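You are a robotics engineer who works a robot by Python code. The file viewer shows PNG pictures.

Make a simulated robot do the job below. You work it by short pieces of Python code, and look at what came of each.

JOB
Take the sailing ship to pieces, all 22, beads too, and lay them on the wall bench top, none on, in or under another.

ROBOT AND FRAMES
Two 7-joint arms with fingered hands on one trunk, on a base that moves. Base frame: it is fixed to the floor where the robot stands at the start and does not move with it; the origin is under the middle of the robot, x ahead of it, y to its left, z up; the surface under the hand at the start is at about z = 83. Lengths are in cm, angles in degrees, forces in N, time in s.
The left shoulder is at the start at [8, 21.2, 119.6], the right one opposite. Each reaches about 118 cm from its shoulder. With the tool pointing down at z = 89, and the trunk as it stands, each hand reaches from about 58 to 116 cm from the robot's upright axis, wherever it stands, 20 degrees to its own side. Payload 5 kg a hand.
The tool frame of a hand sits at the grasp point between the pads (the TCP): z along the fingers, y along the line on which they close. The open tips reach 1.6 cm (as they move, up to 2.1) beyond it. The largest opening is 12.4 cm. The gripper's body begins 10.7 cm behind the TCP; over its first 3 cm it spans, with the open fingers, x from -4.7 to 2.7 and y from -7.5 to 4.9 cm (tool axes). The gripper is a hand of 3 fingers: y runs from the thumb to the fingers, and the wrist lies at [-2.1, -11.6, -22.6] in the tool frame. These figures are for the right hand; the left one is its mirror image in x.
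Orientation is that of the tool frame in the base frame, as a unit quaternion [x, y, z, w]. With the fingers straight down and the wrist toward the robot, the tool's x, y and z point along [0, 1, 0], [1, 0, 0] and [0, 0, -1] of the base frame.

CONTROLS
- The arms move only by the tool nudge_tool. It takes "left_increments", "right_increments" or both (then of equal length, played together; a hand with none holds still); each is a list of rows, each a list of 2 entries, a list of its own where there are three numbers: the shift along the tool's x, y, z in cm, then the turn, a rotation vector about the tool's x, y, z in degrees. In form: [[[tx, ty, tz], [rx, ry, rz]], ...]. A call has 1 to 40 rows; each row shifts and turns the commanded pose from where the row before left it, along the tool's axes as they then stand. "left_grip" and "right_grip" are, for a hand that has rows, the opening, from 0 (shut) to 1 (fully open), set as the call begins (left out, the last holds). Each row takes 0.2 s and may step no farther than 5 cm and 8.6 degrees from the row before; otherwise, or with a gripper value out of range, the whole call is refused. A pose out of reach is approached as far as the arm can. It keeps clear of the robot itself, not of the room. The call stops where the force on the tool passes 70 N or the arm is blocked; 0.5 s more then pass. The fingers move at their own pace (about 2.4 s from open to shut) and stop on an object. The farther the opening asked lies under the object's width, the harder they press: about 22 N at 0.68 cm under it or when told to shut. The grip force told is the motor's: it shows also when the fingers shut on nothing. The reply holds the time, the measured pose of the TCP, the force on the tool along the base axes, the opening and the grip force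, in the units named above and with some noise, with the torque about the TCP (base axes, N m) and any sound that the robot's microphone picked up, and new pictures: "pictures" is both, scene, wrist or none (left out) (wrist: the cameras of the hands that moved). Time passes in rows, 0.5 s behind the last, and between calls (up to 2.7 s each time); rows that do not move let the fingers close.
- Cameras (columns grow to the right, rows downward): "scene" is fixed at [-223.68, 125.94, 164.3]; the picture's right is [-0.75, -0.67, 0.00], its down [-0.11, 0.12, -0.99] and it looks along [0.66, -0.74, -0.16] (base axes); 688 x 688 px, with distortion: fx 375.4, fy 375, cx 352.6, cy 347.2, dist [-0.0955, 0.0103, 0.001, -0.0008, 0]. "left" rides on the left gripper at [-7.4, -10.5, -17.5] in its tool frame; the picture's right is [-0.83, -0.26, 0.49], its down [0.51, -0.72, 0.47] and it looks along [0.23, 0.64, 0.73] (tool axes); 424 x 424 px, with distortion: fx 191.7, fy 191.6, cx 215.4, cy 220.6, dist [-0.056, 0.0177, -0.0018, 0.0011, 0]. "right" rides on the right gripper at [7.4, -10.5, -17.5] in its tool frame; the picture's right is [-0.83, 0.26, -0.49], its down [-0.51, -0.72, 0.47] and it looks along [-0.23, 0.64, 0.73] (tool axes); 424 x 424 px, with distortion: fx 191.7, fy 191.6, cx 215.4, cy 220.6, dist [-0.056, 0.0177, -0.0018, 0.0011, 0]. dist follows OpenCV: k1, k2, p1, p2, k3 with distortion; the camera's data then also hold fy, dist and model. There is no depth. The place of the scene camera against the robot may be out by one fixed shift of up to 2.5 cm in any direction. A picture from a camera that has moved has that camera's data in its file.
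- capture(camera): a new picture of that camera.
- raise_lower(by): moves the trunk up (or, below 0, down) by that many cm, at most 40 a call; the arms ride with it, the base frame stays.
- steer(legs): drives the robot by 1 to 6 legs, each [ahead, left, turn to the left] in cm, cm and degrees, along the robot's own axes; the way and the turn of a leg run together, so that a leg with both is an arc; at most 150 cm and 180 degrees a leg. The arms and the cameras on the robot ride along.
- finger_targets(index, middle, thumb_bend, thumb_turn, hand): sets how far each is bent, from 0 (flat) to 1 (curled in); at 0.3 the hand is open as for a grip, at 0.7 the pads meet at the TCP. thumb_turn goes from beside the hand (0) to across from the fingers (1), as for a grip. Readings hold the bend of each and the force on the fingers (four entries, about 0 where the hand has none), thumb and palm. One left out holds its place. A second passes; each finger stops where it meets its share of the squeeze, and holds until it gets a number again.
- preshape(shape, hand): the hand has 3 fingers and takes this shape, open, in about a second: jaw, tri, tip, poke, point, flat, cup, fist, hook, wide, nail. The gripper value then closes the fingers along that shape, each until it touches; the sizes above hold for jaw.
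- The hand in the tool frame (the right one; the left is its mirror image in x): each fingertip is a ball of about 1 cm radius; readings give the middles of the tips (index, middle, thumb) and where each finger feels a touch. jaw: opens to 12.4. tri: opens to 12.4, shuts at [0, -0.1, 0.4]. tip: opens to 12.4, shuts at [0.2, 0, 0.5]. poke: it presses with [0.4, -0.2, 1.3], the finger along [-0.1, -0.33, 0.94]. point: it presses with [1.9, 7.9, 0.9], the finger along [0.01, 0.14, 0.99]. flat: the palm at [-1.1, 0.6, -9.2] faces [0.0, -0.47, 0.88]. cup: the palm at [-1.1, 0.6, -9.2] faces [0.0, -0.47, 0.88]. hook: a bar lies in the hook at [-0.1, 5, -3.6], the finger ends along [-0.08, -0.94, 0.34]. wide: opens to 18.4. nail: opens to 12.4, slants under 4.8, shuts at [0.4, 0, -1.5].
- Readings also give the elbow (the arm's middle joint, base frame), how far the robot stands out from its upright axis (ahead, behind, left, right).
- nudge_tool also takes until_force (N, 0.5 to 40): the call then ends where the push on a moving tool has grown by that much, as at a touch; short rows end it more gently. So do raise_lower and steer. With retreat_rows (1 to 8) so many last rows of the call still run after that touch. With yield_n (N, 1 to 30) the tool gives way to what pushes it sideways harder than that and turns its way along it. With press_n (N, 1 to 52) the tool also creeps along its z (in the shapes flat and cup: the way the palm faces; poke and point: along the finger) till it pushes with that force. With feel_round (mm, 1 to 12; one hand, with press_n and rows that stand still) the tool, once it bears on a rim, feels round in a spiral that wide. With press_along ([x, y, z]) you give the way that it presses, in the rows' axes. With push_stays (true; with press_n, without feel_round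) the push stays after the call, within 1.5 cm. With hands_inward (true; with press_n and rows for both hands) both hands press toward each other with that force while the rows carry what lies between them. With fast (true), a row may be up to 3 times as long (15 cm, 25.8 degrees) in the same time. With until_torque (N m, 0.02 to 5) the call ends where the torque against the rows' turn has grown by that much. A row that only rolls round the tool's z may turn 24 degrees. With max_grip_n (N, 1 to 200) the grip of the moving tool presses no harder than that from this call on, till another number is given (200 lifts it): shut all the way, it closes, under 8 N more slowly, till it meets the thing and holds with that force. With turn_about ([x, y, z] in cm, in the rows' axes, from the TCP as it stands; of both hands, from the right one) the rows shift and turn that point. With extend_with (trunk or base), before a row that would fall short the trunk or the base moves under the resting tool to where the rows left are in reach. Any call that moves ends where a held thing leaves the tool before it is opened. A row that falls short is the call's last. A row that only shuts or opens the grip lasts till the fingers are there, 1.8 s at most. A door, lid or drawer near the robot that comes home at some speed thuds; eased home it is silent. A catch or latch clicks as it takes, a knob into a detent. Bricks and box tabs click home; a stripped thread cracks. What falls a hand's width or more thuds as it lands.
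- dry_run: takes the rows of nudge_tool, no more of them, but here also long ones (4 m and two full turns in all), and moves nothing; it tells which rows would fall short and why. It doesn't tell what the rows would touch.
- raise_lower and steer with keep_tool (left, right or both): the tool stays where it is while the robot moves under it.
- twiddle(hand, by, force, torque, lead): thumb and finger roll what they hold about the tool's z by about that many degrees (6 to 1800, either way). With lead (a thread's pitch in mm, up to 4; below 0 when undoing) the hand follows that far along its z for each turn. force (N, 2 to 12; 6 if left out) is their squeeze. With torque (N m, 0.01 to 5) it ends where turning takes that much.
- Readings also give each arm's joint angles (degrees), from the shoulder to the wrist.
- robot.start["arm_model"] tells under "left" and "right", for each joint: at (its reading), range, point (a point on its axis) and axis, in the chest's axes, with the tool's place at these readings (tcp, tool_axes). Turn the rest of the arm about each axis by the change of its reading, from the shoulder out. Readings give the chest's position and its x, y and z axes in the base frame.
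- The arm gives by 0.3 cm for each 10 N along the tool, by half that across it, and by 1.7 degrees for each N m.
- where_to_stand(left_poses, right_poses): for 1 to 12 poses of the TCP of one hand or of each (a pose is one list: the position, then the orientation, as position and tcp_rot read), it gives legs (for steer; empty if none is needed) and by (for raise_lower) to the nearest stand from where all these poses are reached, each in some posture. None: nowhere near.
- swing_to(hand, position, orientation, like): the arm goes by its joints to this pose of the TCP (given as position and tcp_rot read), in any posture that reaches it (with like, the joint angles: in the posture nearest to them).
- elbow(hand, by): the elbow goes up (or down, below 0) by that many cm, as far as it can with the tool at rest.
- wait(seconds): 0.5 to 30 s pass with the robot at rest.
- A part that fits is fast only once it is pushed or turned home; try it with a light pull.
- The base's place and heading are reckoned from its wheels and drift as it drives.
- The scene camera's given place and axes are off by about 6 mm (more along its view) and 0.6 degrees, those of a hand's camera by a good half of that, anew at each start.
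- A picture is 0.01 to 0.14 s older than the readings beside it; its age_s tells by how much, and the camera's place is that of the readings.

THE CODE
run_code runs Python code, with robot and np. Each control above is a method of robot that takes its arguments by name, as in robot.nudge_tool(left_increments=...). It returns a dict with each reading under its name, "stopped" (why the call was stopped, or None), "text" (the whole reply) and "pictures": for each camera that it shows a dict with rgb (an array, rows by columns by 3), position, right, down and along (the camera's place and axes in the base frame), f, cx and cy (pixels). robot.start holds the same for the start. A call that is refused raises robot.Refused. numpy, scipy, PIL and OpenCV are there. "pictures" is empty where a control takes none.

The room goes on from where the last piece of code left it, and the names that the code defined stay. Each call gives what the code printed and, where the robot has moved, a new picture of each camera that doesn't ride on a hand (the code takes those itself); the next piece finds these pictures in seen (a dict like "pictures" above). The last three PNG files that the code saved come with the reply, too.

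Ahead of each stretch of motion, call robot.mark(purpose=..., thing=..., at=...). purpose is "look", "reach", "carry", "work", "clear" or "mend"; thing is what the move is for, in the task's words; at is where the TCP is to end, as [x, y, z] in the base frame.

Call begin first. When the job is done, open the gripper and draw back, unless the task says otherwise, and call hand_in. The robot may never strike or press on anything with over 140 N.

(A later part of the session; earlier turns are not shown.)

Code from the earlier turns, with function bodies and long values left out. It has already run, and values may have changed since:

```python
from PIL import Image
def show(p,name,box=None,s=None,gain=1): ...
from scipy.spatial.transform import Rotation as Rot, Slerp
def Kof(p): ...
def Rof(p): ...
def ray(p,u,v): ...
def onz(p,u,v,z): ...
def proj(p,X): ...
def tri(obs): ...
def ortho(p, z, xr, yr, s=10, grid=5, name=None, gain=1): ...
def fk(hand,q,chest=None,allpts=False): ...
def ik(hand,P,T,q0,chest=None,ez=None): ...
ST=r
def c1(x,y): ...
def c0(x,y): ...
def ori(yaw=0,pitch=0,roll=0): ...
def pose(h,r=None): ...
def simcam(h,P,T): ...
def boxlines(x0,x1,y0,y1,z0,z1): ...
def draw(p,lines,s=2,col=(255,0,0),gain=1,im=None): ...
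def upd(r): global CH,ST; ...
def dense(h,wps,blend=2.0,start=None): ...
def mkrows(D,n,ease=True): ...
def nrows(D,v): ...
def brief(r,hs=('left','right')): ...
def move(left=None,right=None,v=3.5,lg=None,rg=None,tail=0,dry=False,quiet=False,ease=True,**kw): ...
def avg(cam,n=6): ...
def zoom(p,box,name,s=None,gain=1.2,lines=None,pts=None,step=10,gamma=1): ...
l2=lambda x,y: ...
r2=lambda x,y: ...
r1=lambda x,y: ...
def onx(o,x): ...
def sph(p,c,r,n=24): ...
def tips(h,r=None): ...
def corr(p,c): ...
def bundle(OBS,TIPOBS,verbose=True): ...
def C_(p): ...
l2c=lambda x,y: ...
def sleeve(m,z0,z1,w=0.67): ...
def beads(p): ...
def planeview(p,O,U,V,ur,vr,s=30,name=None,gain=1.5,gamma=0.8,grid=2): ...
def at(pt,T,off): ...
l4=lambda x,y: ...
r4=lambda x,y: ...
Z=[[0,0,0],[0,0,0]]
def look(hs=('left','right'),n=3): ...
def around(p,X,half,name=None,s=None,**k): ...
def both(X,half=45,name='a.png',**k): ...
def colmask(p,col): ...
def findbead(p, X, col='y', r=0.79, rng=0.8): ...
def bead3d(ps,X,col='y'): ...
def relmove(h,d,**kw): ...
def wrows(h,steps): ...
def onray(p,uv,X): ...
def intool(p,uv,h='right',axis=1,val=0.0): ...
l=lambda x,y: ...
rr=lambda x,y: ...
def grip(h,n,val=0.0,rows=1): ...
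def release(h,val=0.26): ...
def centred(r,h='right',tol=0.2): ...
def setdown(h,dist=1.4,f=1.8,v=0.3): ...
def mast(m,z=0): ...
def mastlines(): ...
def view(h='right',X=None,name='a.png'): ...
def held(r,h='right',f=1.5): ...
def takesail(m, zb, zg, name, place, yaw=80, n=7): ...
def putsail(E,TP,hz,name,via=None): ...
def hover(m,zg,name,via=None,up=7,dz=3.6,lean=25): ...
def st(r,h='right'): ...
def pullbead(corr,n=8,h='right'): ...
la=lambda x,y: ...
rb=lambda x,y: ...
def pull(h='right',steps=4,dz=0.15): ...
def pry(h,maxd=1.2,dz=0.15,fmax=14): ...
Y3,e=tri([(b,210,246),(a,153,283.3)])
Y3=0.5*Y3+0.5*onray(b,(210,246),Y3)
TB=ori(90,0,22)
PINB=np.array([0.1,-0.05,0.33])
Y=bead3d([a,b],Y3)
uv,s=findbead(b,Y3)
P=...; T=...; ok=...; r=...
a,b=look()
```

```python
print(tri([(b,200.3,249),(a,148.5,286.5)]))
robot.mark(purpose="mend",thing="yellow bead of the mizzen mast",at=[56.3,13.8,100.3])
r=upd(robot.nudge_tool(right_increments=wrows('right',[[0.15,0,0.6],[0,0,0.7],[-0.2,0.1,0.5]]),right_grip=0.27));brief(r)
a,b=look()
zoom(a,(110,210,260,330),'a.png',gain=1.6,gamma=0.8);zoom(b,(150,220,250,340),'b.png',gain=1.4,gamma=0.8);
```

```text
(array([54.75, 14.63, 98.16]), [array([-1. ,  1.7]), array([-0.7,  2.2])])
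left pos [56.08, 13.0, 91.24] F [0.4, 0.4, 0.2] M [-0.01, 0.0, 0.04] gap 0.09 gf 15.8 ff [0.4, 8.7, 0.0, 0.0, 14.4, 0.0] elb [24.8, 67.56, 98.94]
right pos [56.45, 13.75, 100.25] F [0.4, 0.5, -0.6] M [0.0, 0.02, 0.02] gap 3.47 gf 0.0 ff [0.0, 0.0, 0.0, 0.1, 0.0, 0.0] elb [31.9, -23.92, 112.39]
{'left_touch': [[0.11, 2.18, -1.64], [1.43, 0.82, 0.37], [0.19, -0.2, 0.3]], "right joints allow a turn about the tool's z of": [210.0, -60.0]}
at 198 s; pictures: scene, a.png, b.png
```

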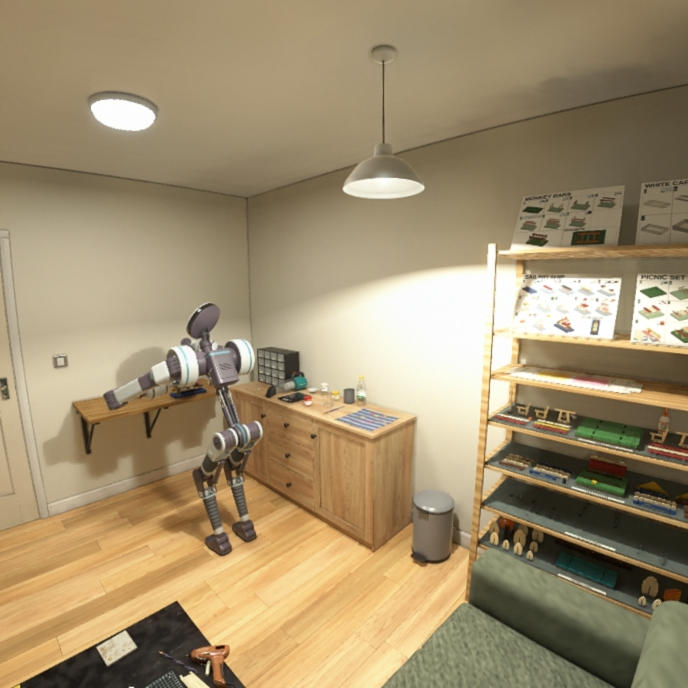

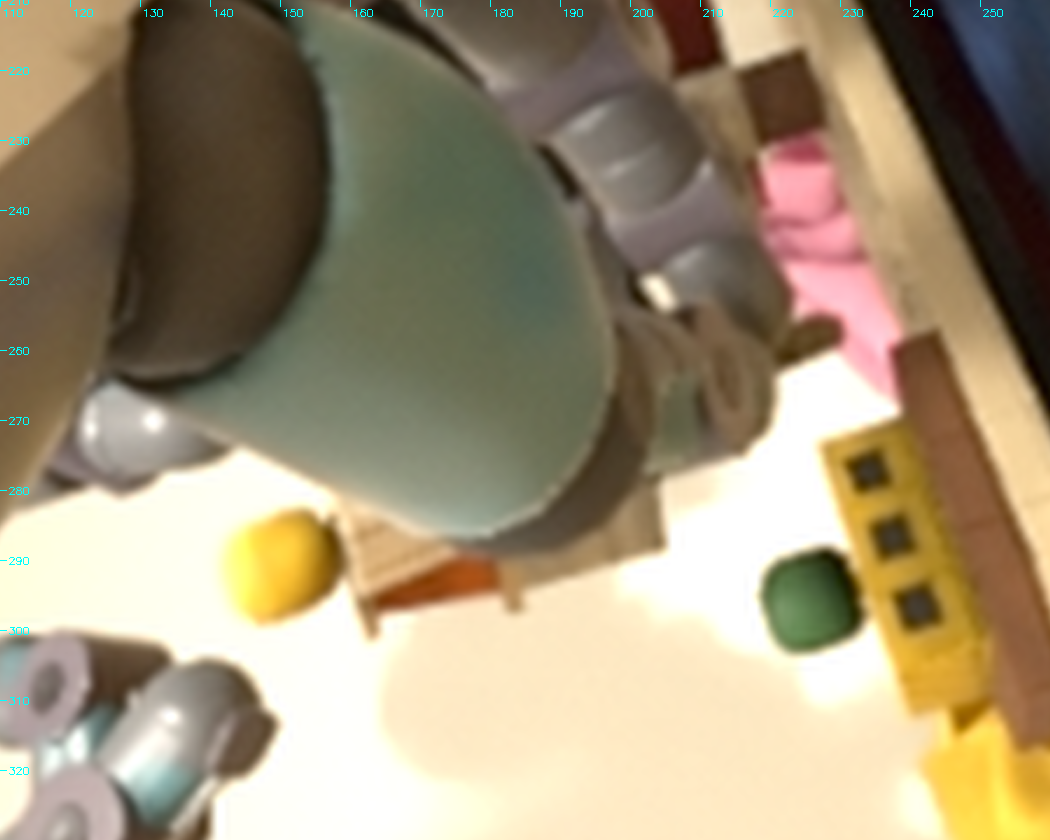

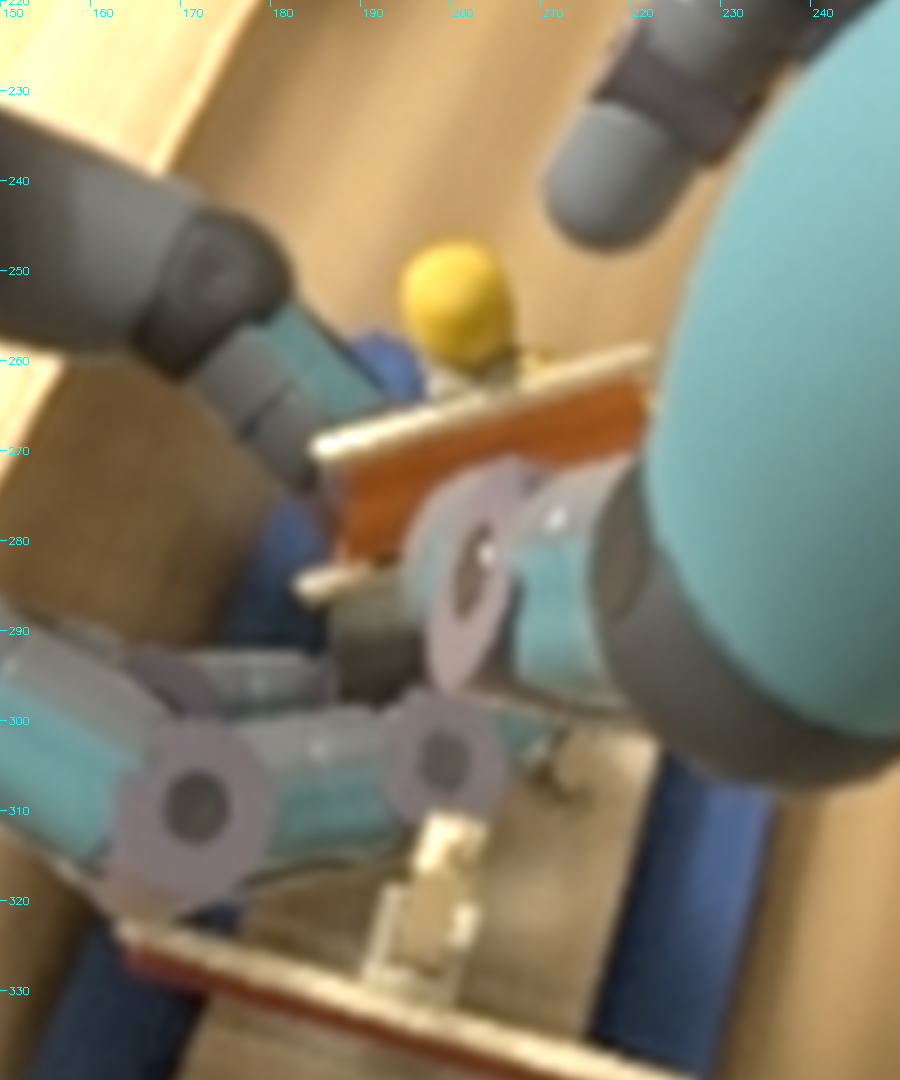

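```python
Y3,e=tri([(b,200.7,253.8),(a,150,290.7)]);print(Y3,e);Y3=onray(b,(200.7,253.8),Y3);print(Y3)
yf,e=tri([(b,222.3,259),(a,163,300.5)]);print('far',yf,e);yf=onray(b,(222.3,259),yf)
d=ray(b,185,269.7);o=b['position'];ts=np.linspace(15,28,400);c=o+np.outer(ts,d);dd=np.linalg.norm(c-yf,axis=1)
i=np.where(np.diff(np.sign(dd-4.9))!=0)[0];print('near cands',c[i])
print('peg',onx((a,229.5,257),57.3),onx((a,229.5,257),56.8))
print('right index seen in L',proj(a,tips('right')))
```

```text
[54.82 15.09 98.06] [array([-0.9,  1.5]), array([-0.6,  2.2])]
[54.86 15.27 98.15]
far [57.56 15.39 97.85] [array([-0.9,  1.7]), array([-0.7,  2.3])]
near cands [[53.86 12.49 98.56]
 [53.53 13.47 96.28]]
peg [57.3  12.81 89.17] [56.8  13.08 89.2 ]
right index seen in L [[138.89 315.23]
 [113.13 310.79]
 [137.32 268.65]]
at 198 s; pictures: none, as the robot has not moved
```

```python
def unit(v): v=np.array(v,float);return v/np.linalg.norm(v)
AX=unit([-0.30,0.255,0.92]);n=unit([-0.294,0.88,-0.327]);n=unit(n-AX*(n@AX))
def frame(n,ax,lean):
    z0=-ax;x0=np.cross(n,z0);t=np.radians(lean)
    z=np.cos(t)*z0+np.sin(t)*x0;return np.array([np.cross(n,z),n,z]).T
print(frame(unit([0,1,0]),unit([0,0,1]),25)-ori(90,0,25))
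TB=frame(n,AX,22);print(TB)
RW=[at(Y3+AX*1.2+[0.3,0,0],TB,PINB)+(0.7,),at(Y3,TB,PINB)]
r=move(right=RW,dry=True)
if 'every row is in reach' in r['text']:
    robot.mark(purpose="reach",thing="loose yellow bead of the mizzen mast",at=list(map(float,at(Y3,TB,PINB)[0])))
    r=move(right=RW,v=2.2);brief(r,['left'])
    a,b=look()
    Image.fromarray(np.hstack([around(q,Y3,30,s=10,pts=np.vstack([Y3,tips('right')])) for q in (a,b)])).save('a.png')
    P,T=pose('right');Y=bead3d([a,b],Y3);uv,s=findbead(b,Y3);print(T.T@(Y-P),T.T@(onray(b,uv,Y)-P),uv,r['right_fingertips'])
```

```text
[[ 0. -0.  0.]
 [-0. -0. -0.]
 [ 0.  0.  0.]]
[[-0.95 -0.3  -0.06]
 [-0.25  0.89 -0.38]
 [ 0.17 -0.34 -0.92]]
7 every row is in reach
right fingertips at the last pose, as now bent (base frame): [[54.2, 17.6, 97.1], [56.8, 17.7, 103.7], [55.9, 12.8, 99.2]]
right pos [55.05, 15.44, 98.57] F [0.5, -0.7, -0.8] M [0.04, -0.01, -0.01] gap 3.56 gf 0.0 ff [0.0, 0.0, 0.1, 0.1, 0.1, 0.1] elb [34.22, -19.99, 116.75]
{'left_touch': [[0.05, 2.15, -1.53], [1.37, 0.74, 0.34], [0.12, -0.25, 0.32]], "right joints allow a turn about the tool's z of": [220.0, -120.0]}
left pos [56.09, 13.0, 91.25] F [-0.1, 0.5, 1.1] M [0.0, -0.01, 0.01] gap 0.09 gf 15.7 ff [0.5, 8.7, 0.0, 0.0, 14.5, 0.0] elb [24.63, 67.34, 98.94]
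{'left_touch': [[0.05, 2.15, -1.53], [1.37, 0.74, 0.34], [0.12, -0.25, 0.32]], "right joints allow a turn about the tool's z of": [220.0, -120.0]}
bead [54.37 15.27 97.9 ] shift [-0.49  0.   -0.25] [array([0. , 2.4]), array([-1.8,  0.9])] [np.float64(1.57), np.float64(1.75)]
[0.57 0.28 0.73] [0.46 0.42 0.6 ] [208.7  257.11] [[0.17, 2.69, 0.49], [-1.27, -0.34, -5.68], [0.07, -2.8, 0.28]]
at 201 s; pictures: scene, a.png
```

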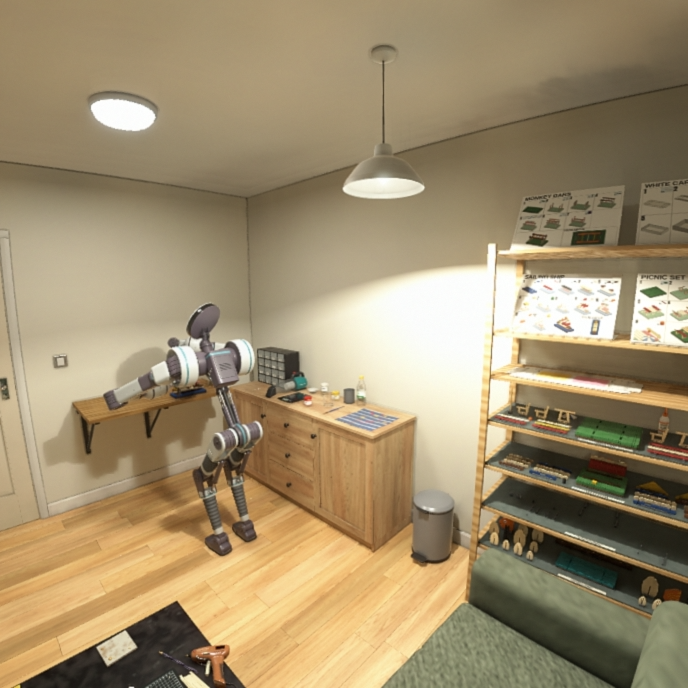

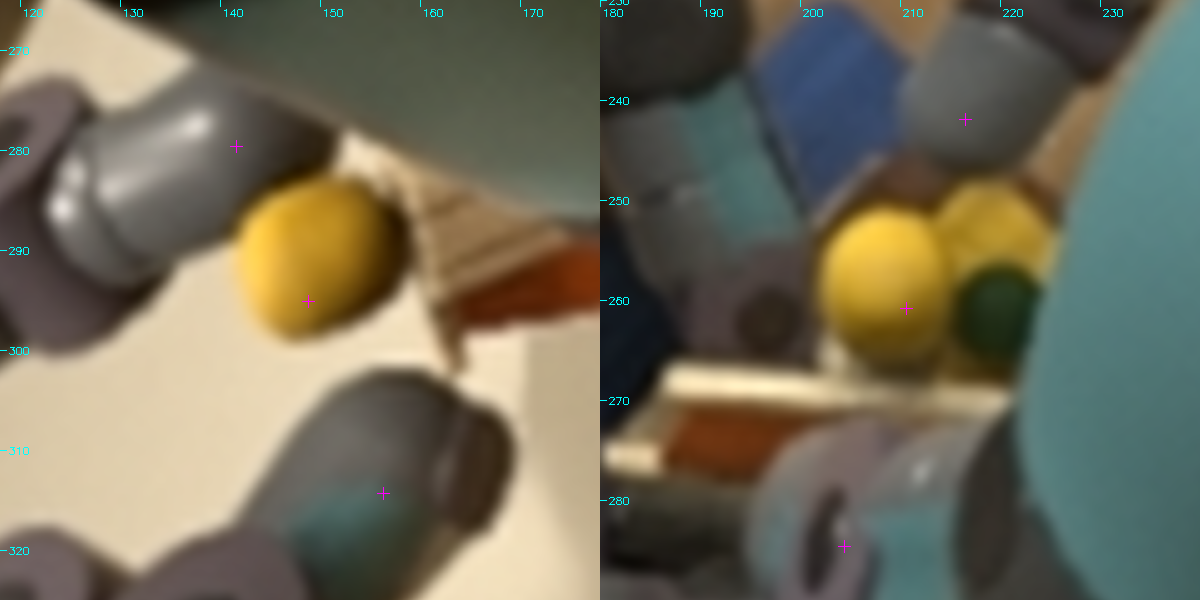

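```python
Y,e=tri([(b,208.6,258.4),(a,149.5,294)]);Y=onray(b,(208.6,258.4),Y);P,T=pose('right');bt=T.T@(Y-P);print(Y,e,bt)
d=bt-np.array([0.1,-0.03,0.36]);print(d)
r=upd(robot.nudge_tool(right_increments=[[list(map(float,d)),[0,0,0]]]))
b,=look(['right']);around(b,Y,30,'b.png',s=10);uv,s=findbead(b,Y,rng=0.4);P,T=pose('right');print(uv,T.T@(onray(b,uv,Y)-P))
if abs(uv[0]-210.7)<1.8 and abs(uv[1]-261)<2.5:
    robot.mark(purpose="carry",thing="yellow bead of the mizzen mast",at=[74,11,84.8])
    r=upd(robot.nudge_tool(right_increments=[Z]*5,right_grip=0.0,max_grip_n=4));st(r)
    if not held(r,f=1.0):
        r=upd(robot.nudge_tool(right_increments=[Z]*3));st(r)
    if centred(r,tol=0.25):
        r=upd(robot.nudge_tool(right_increments=wrows('right',[AX*s for s in (.2,.3,.4,.5,.4)])));st(r);centred(r)
brief(ST,['left'])
a,b=both(Y,half=40)
```

```text
[54.54 15.36 97.94] [array([-0.1,  0.1]), array([0. , 0.1])] [0.4  0.3  0.65]
[0.3  0.33 0.29]
[211.47 260.81] [0.03 0.18 0.2 ]
  z 98.24 F [0.0, 0.3, 0.4] ff 3.6 3.7 touch [[0.11, 0.83, 0.51], None, [-0.11, -0.64, 0.38]] tips [0.28, 1.48, 0.51] [-0.05, -1.56, 0.39] None None
off -0.12
  z 99.76 F [0.5, -0.2, -0.6] ff 3.6 3.5 touch [[0.1, 0.83, 0.43], None, [-0.11, -0.65, 0.41]] tips [0.28, 1.48, 0.51] [-0.05, -1.56, 0.39] None None
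off -0.12
left pos [56.08, 13.0, 91.25] F [-0.2, 0.5, 0.0] M [-0.01, 0.04, 0.01] gap 0.0 gf 22.5 ff [0.1, 10.5, 0.1, 0.0, 0.1, 0.0] elb [24.63, 67.34, 98.94]
{'left_touch': [None, [1.25, 0.61, 0.47], None], 'right_touch': [[0.1, 0.83, 0.43], None, [-0.11, -0.65, 0.41]], "right joints allow a turn about the tool's z of": [220.0, -120.0]}
at 205 s; pictures: scene, b.png, a.png
```

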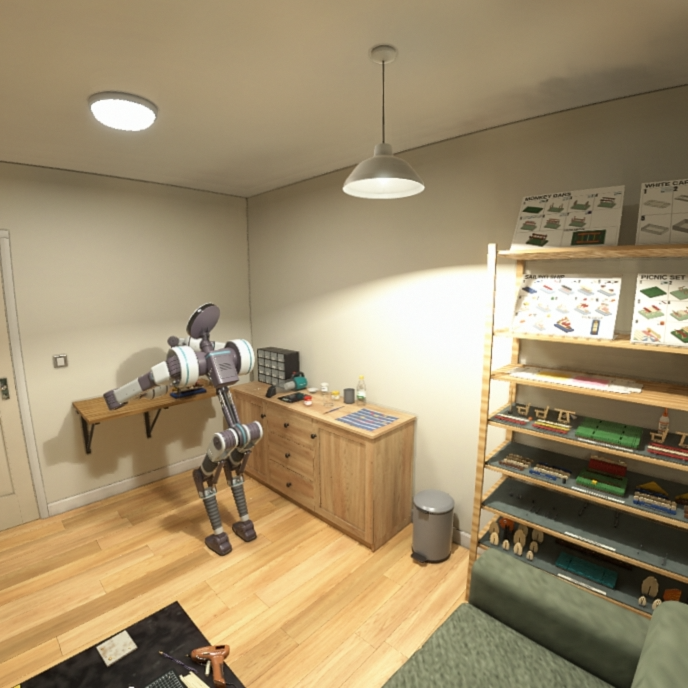

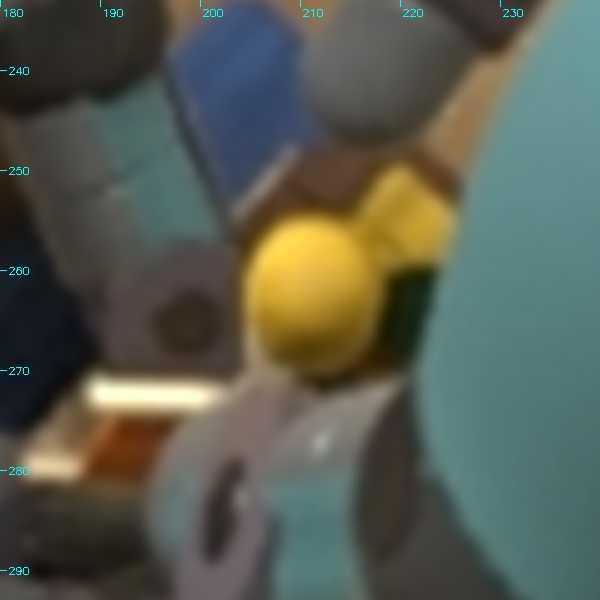

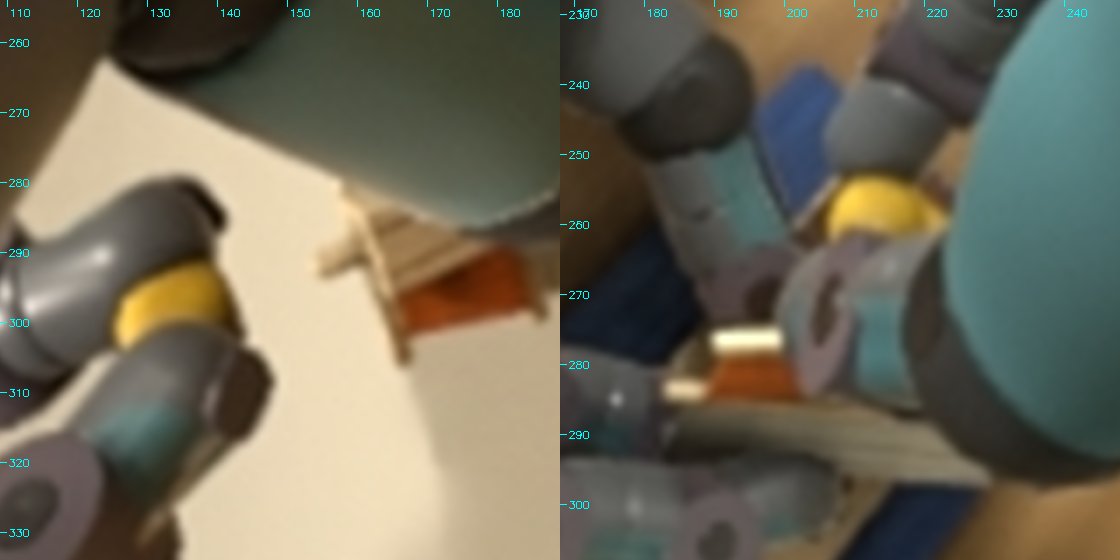

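```python
a,b=look()
zoom(a,(140,215,260,325),'a.png',gain=1.7,gamma=0.75,pts=tips('left'));zoom(b,(140,220,260,350),'b.png',gain=1.5,gamma=0.8,pts=tips('left'));
print(ST['left_fingertips'],ST['left_bend'],tips('left'))
```

```text
[[-0.93, 0.4, 0.26], [1.49, 0.98, 0.48], [0.05, -0.49, 0.18]] [0.72, 0.7, 0.71, 1.0] [[56.01 12.6  90.29]
 [57.05 12.02 92.48]
 [56.26 13.49 91.24]]
at 205 s; pictures: a.png, b.png
```

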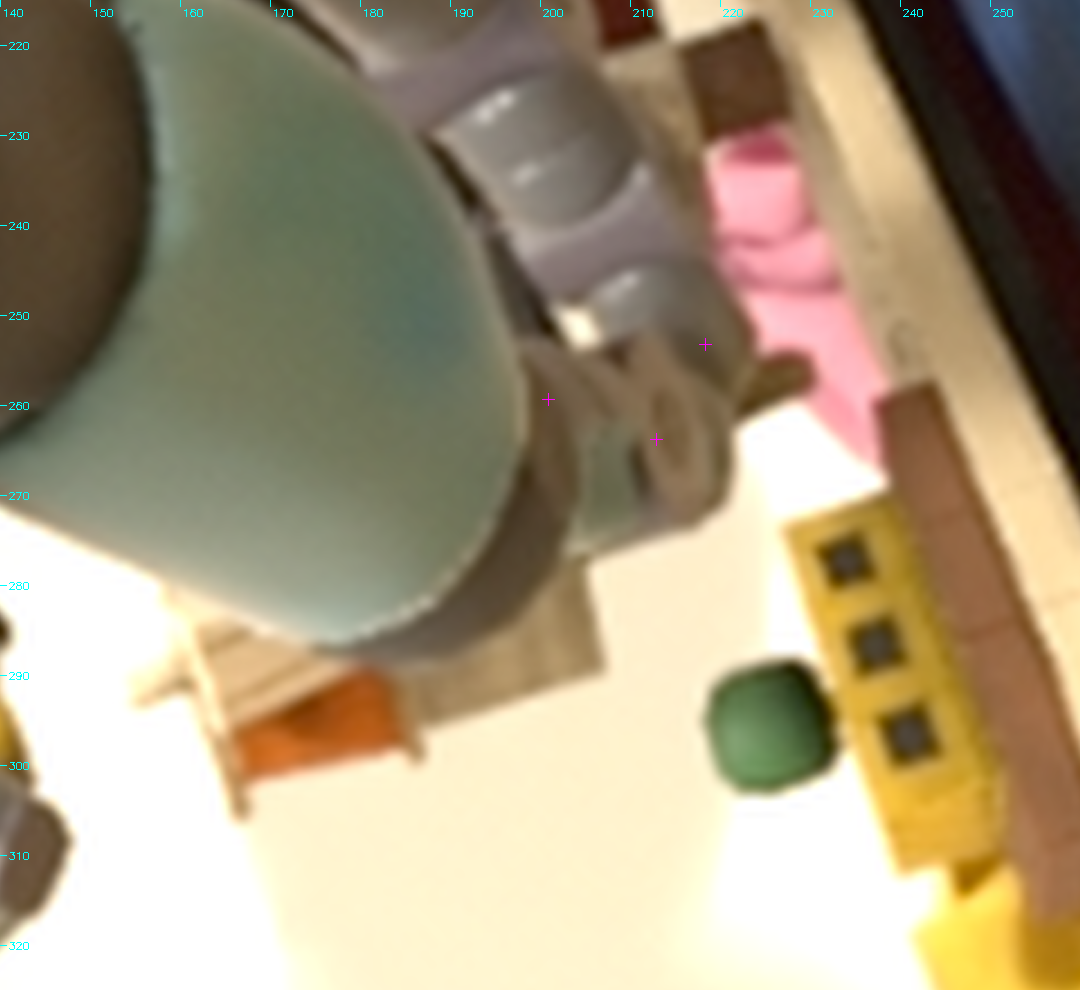

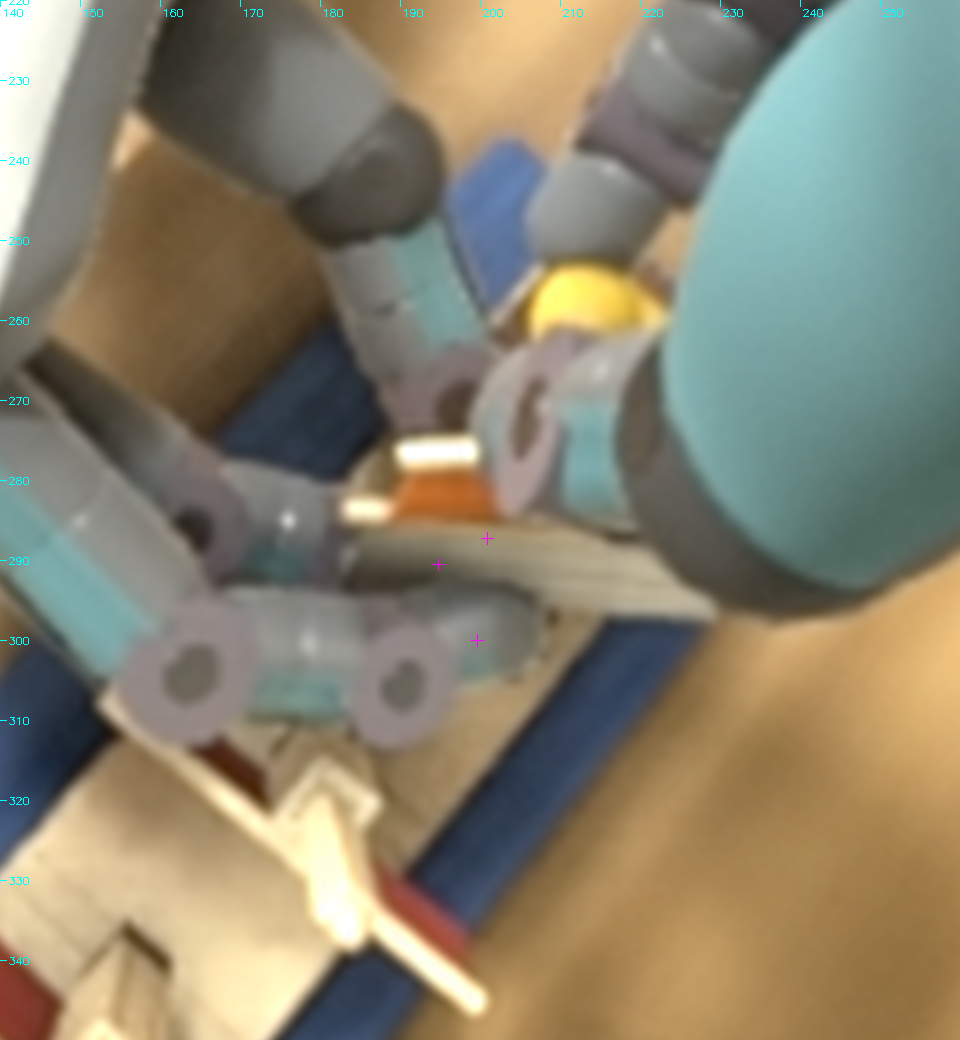

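```python
TE=ori(-20,0,-35);PL,TLc=pose('left');a_t=np.array([0.73,-0.30,-0.615])
TM=Slerp([0,1],Rot.from_matrix([TLc,TE]))([0.25,0.5,0.75]).as_matrix();print([round((t@a_t)[2],2) for t in TM],TE@a_t)
LW=[(PL+[0,0,4.5],None,1.5),([58,24,95.5],TM[0],3),([62,31,92],TM[2],3),([63,33,89.5],TE,1),([63,33,87.55],TE)]
TP=ori(70,0,5);P,T=pose('right')
RW=[(P+[2,0,1.5],None,1.5),(P+[10,-2,0.5],ori(85,-5,5),3),([74,11,92],TP,4),([74,11,85.5],TP)]
r1=move(right=RW,dry=True)
if 'every row is in reach' in r1['text']:
    r=move(right=RW,v=3.6);brief(r,['left'])
    if held(r,f=1.0):
        r=setdown('right',0.9)
        robot.mark(purpose="clear",thing="yellow bead of the mizzen mast",at=[74,11,92])
        release('right')
    r2=move(left=LW,dry=True)
a,b=look()
zoom(a,(140,215,260,325),'a.png',s=7,gain=1.7,gamma=0.75);zoom(b,(0,130,300,400),'b.png');
```

```text
[np.float64(0.86), np.float64(0.68), np.float64(0.39)] [0.04 1.   0.09]
13 every row is in reach
right fingertips at the last pose, as now bent (base frame): [[74.2, 12.5, 85.0], [75.6, 10.0, 92.0], [73.4, 9.5, 85.1]]
right pos [73.94, 10.89, 85.47] F [0.2, 0.0, -0.7] M [-0.01, -0.04, 0.0] gap 0.96 gf 3.7 ff [3.4, 0.1, 0.0, 0.0, 3.2, 0.0] elb [32.94, -19.03, 108.7]
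{'left_touch': [None, [1.28, 0.66, 0.51], None], 'right_touch': [[0.13, 0.82, 0.53], None, [-0.23, -0.73, 0.46]], "right joints allow a turn about the tool's z of": [180.0, -30.0]}
left pos [56.1, 13.02, 91.25] F [-1.0, 0.5, 0.0] M [0.02, 0.03, -0.01] gap 0.0 gf 22.2 ff [0.0, 10.5, 0.1, 0.1, 0.0, 0.0] elb [24.66, 67.65, 98.53]
{'left_touch': [None, [1.28, 0.66, 0.51], None], 'right_touch': [[0.13, 0.82, 0.53], None, [-0.23, -0.73, 0.46]], "right joints allow a turn about the tool's z of": [180.0, -30.0]}
STOPPED: stopped in row 3 (right hand): the force on the tool changed by as much as was asked; the commanded pose now lies on the row's line, as far along as the tool got
right pos [73.92, 10.96, 84.66] F [0.3, -0.1, 0.6] M [-0.01, -0.01, -0.01] gap 0.97 gf 4.2 ff [3.9, 0.1, 0.0, 0.0, 3.5, 0.0] elb [32.9, -19.24, 108.14]
{'left_touch': [None, [1.36, 0.68, 0.54], None], 'right_touch': [[0.07, 0.91, 0.57], None, [-0.12, -0.71, 0.43]], "right joints allow a turn about the tool's z of": [180.0, -30.0], 'stopped in row 3 (right hand)': "the force on the tool changed by as much as was asked; the commanded pose now lies on the row's line, as far along as the tool got"}
22 every row is in reach
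left fingertips at the last pose, as now bent (base frame): [[63.1, 32.1, 87.8], [64.2, 33.6, 86.3], [62.4, 33.2, 87.4]]
at 212 s; pictures: scene, a.png, b.png
```

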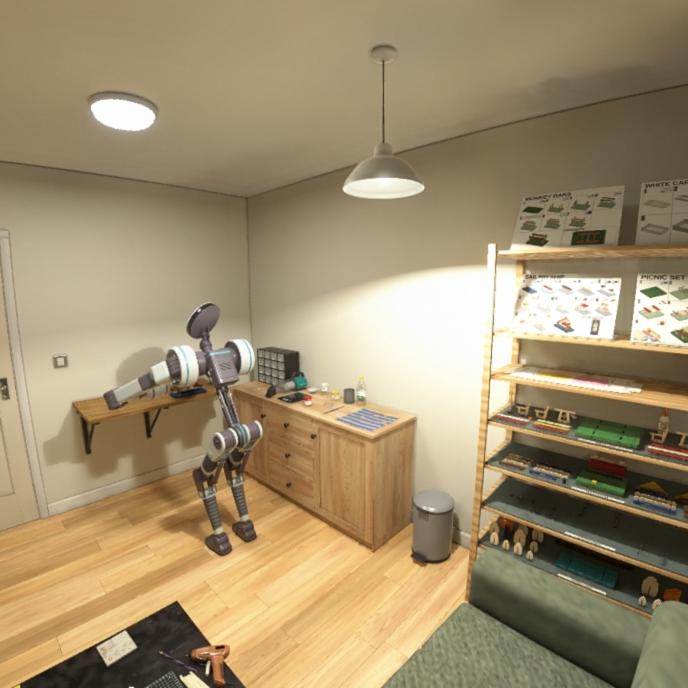

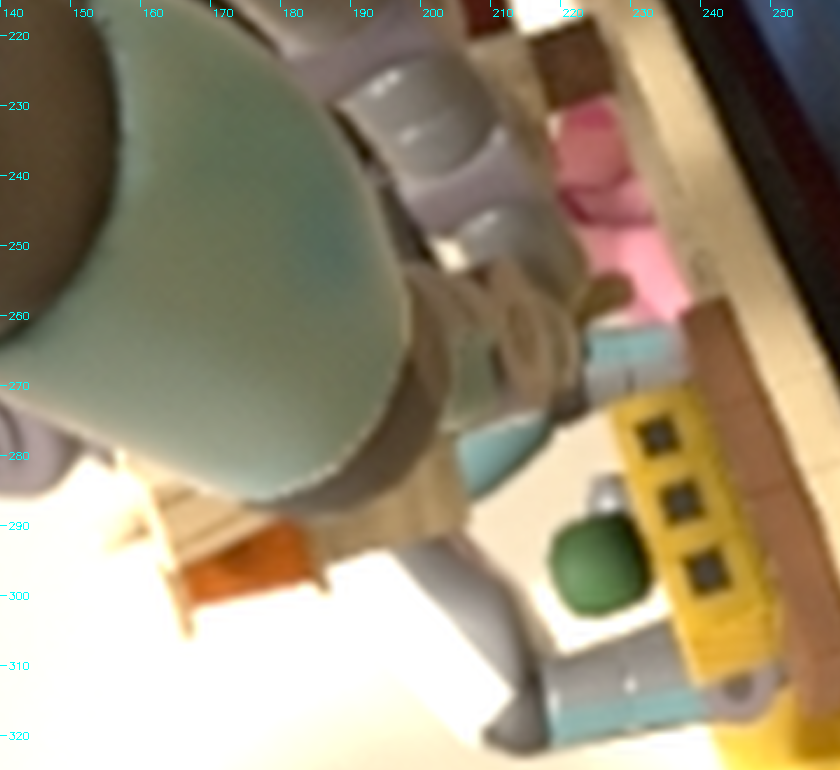

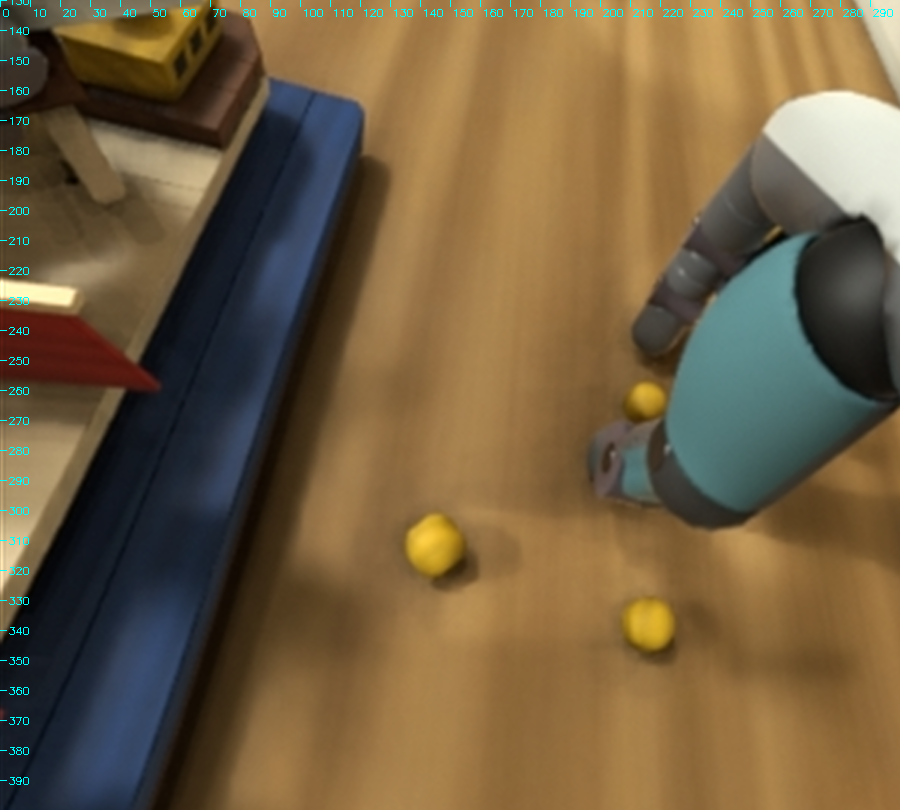

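```python
a,b=look()
Image.fromarray(np.hstack([zoom(a,(0,0,424,424),None,s=2),zoom(b,(0,0,424,424),None,s=2)])).save('a.png')
s=avg('scene',3)
around(s,np.array([60,10,90]),60,'b.png',s=7)
print(pose('left'),pose('right'))
```

```text
(array([56.08, 13.  , 91.24]), array([[ 0.34,  0.  ,  0.94],
       [ 0.  , -1.  ,  0.  ],
       [ 0.94, -0.  , -0.34]])) (array([73.93, 10.96, 84.67]), array([[-0.93,  0.34, -0.08],
       [ 0.34,  0.94,  0.03],
       [ 0.09,  0.  , -1.  ]]))
at 212 s; pictures: a.png, b.png
```

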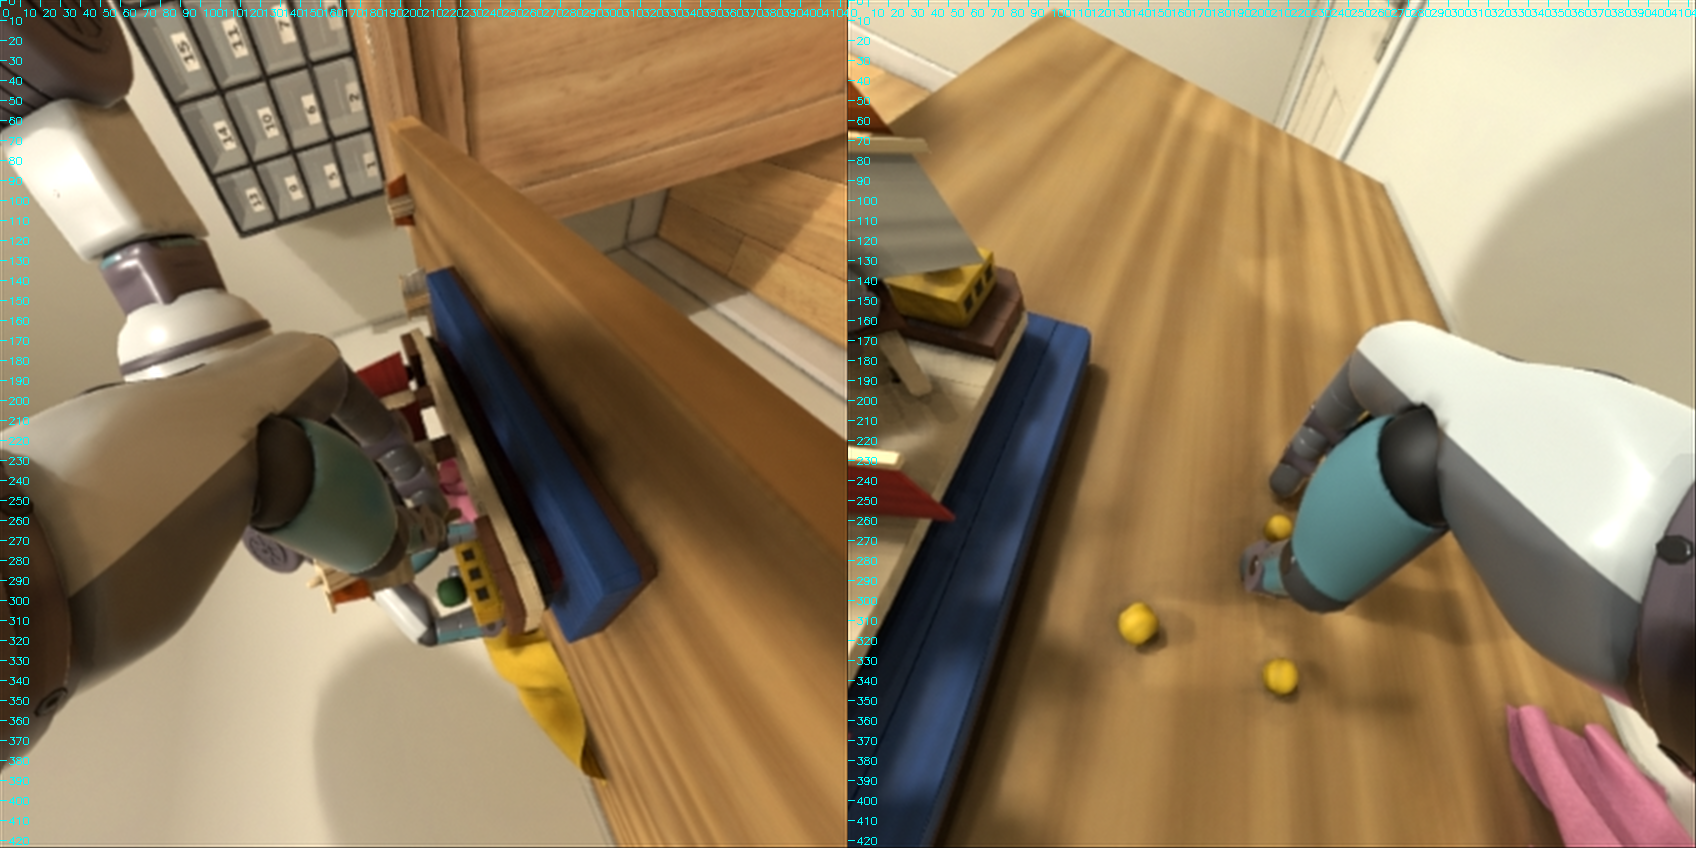

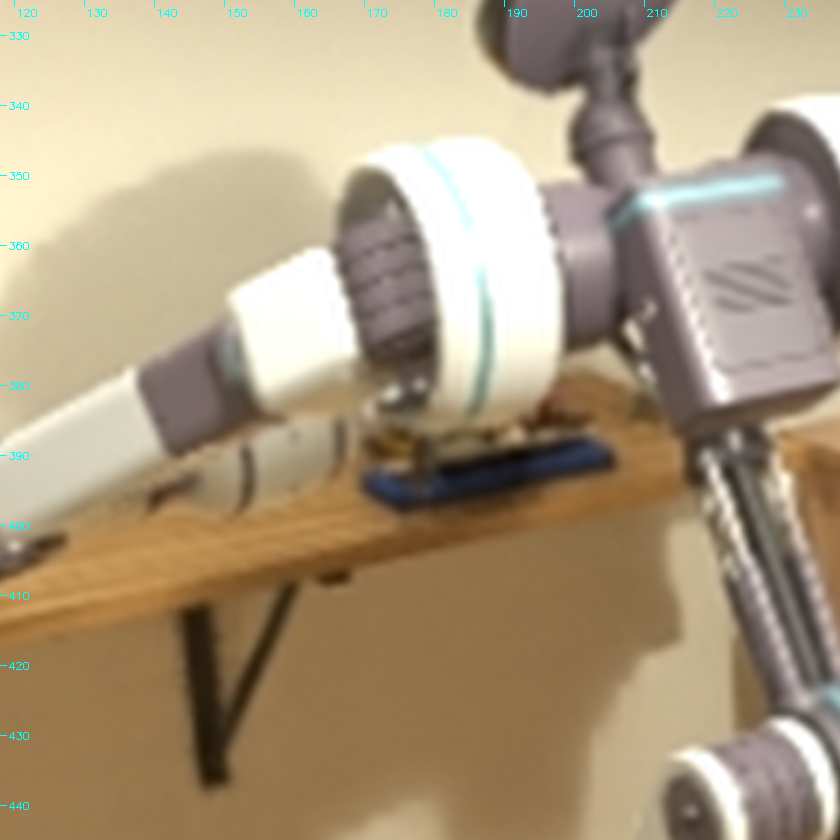

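```python
robot.mark(purpose="carry",thing="mizzen mast with its two sails",at=[63,33,87.55])
LW1=LW[:3]+[([63,33,90.0],LW[3][1])]
P,T=pose('right')
r=move(left=LW1,right=[(P+[0,0,8],None)],v=2.2)
print(r['left_fingertips'],r.get('left_touch'))
a,b=look()
Image.fromarray(np.hstack([zoom(a,(130,170,310,350),None,s=4),around(b,np.array([63,33,88]),60,s=6)[:720]])).save('a.png')
```

```text
left pos [62.94, 33.1, 90.03] F [1.1, 1.2, -0.8] M [-0.02, 0.01, 0.0] gap 0.0 gf 21.5 ff [0.0, 9.1, 0.1, 0.0, 0.1, 0.1] elb [20.3, 74.82, 103.18]
right pos [73.97, 10.96, 92.71] F [-0.7, -1.9, -0.2] M [0.0, 0.01, 0.03] gap 3.16 gf 0.1 ff [0.1, 0.1, 0.1, 0.0, 0.0, 0.0] elb [33.82, -19.24, 111.71]
{'left_touch': [None, [1.29, 0.47, 0.65], None], "left joints allow a turn about the tool's z of": [160.0, -180.0], "right joints allow a turn about the tool's z of": [180.0, -40.0]}
[[-0.85, 0.56, 0.31], [1.53, 0.81, 0.58], [0.05, -0.49, 0.18]] [None, [1.29, 0.47, 0.65], None]
at 218 s; pictures: scene, a.png
```

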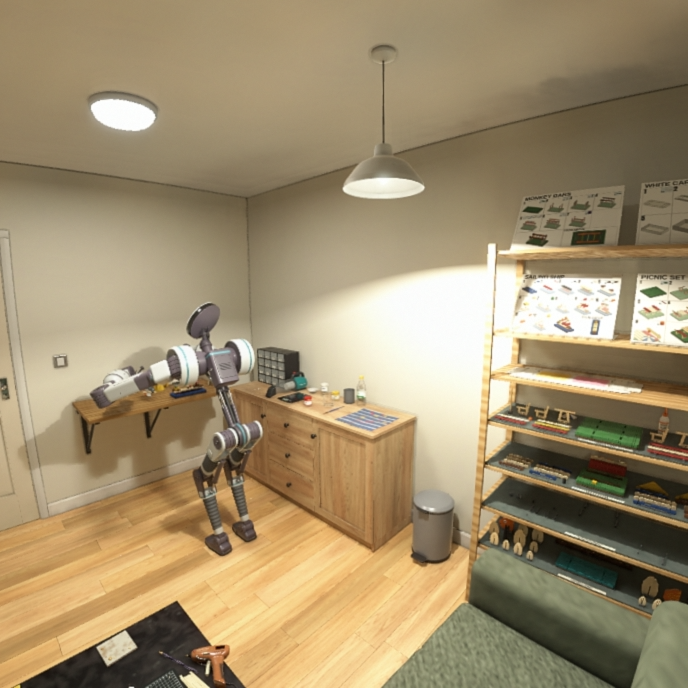

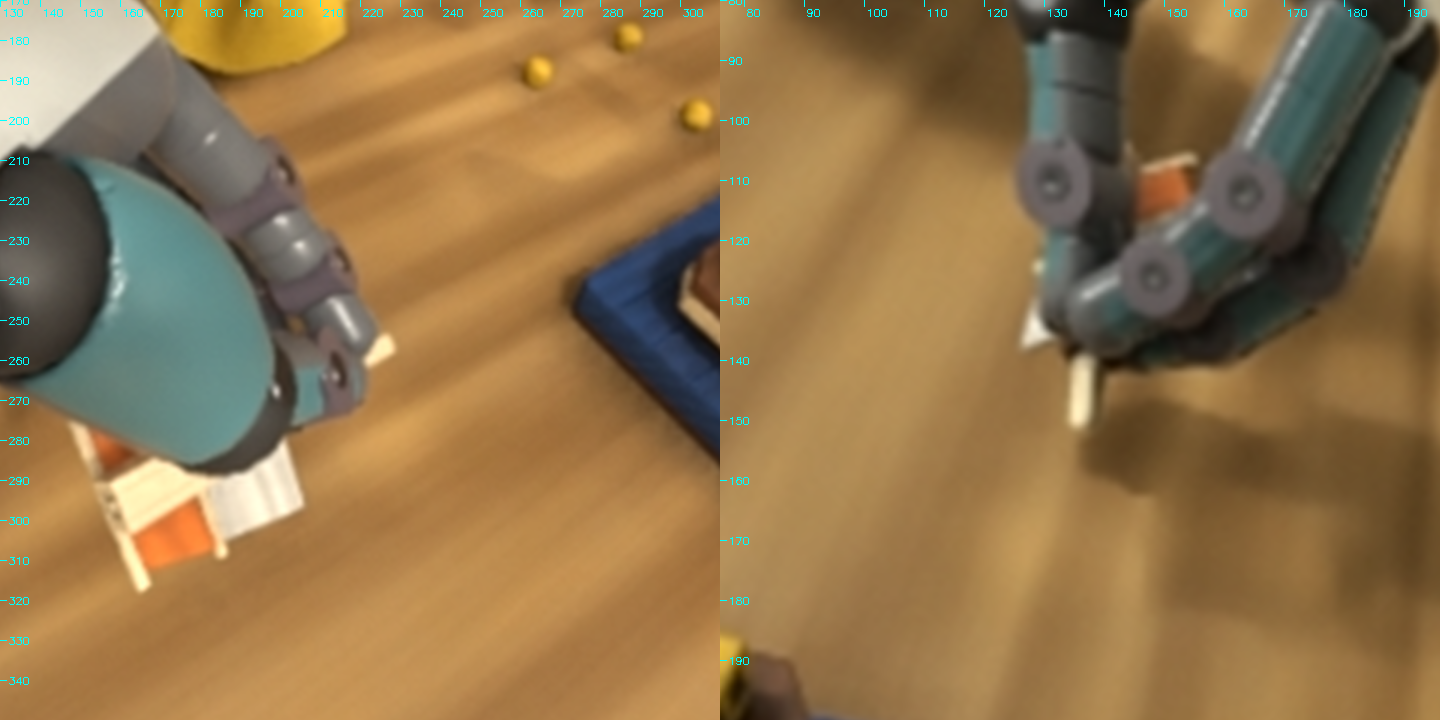

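```python
print(tri([(a,227,256.5),(b,136,150)]))
print(tri([(a,205.5,296.5),(b,126,137.5)]))
print(tri([(a,165.5,317),(b,129,124)]))
print(tri([(a,186,309),(b,129,124)]))
print(tips('left'))
Image.fromarray(np.hstack([zoom(a,(135,240,235,330),None,s=8),zoom(b,(110,90,190,180),None,s=8)])).save('a.png')
```

```text
(array([63.2 , 30.29, 88.15]), [array([-0.7, -0.6]), array([-0.7,  0.1])])
(array([60.92, 34.89, 86.41]), [array([-0.4, -0.3]), array([-0.3,  0. ])])
(array([60.99, 39.57, 86.28]), [array([2.7, 2.6]), array([ 2.2, -0.2])])
(array([60.74, 37.61, 87.36]), [array([-1., -1.]), array([-0.8,  0. ])])
[[63.17 32.09 90.26]
 [64.01 33.69 88.67]
 [62.46 33.21 89.85]]
at 218 s; pictures: a.png
```

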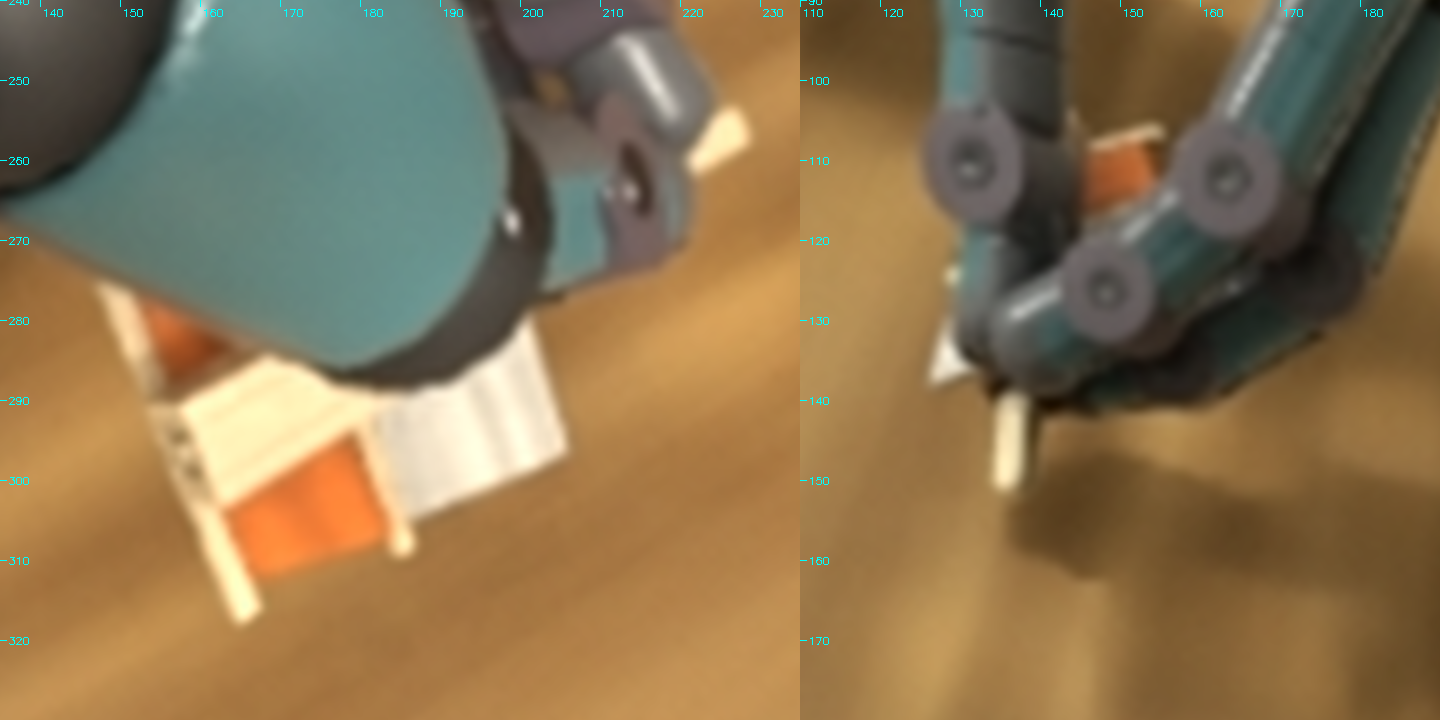

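```python
P,T=pose('left')
r=move(left=[(P+[0,0,-3.15],None)],v=0.5,until_force=2.5)
print(r['left_fingertips'])
a,b=look()
Image.fromarray(np.hstack([zoom(a,(135,240,235,330),None,s=8),around(b,np.array([63,34,85.5]),45,s=8)[:720]])).save('a.png')
```

```text
left pos [62.86, 33.22, 86.95] F [0.7, 0.7, 0.0] M [-0.01, 0.0, 0.0] gap 0.0 gf 21.8 ff [0.1, 9.1, 0.0, 0.0, 0.0, 0.1] elb [19.91, 74.79, 102.06]
{'left_touch': [None, [1.26, 0.5, 0.7], None], "left joints allow a turn about the tool's z of": [130.0, -180.0]}
[[-0.85, 0.56, 0.31], [1.53, 0.81, 0.58], [0.05, -0.49, 0.18]]
at 221 s; pictures: scene, a.png
```

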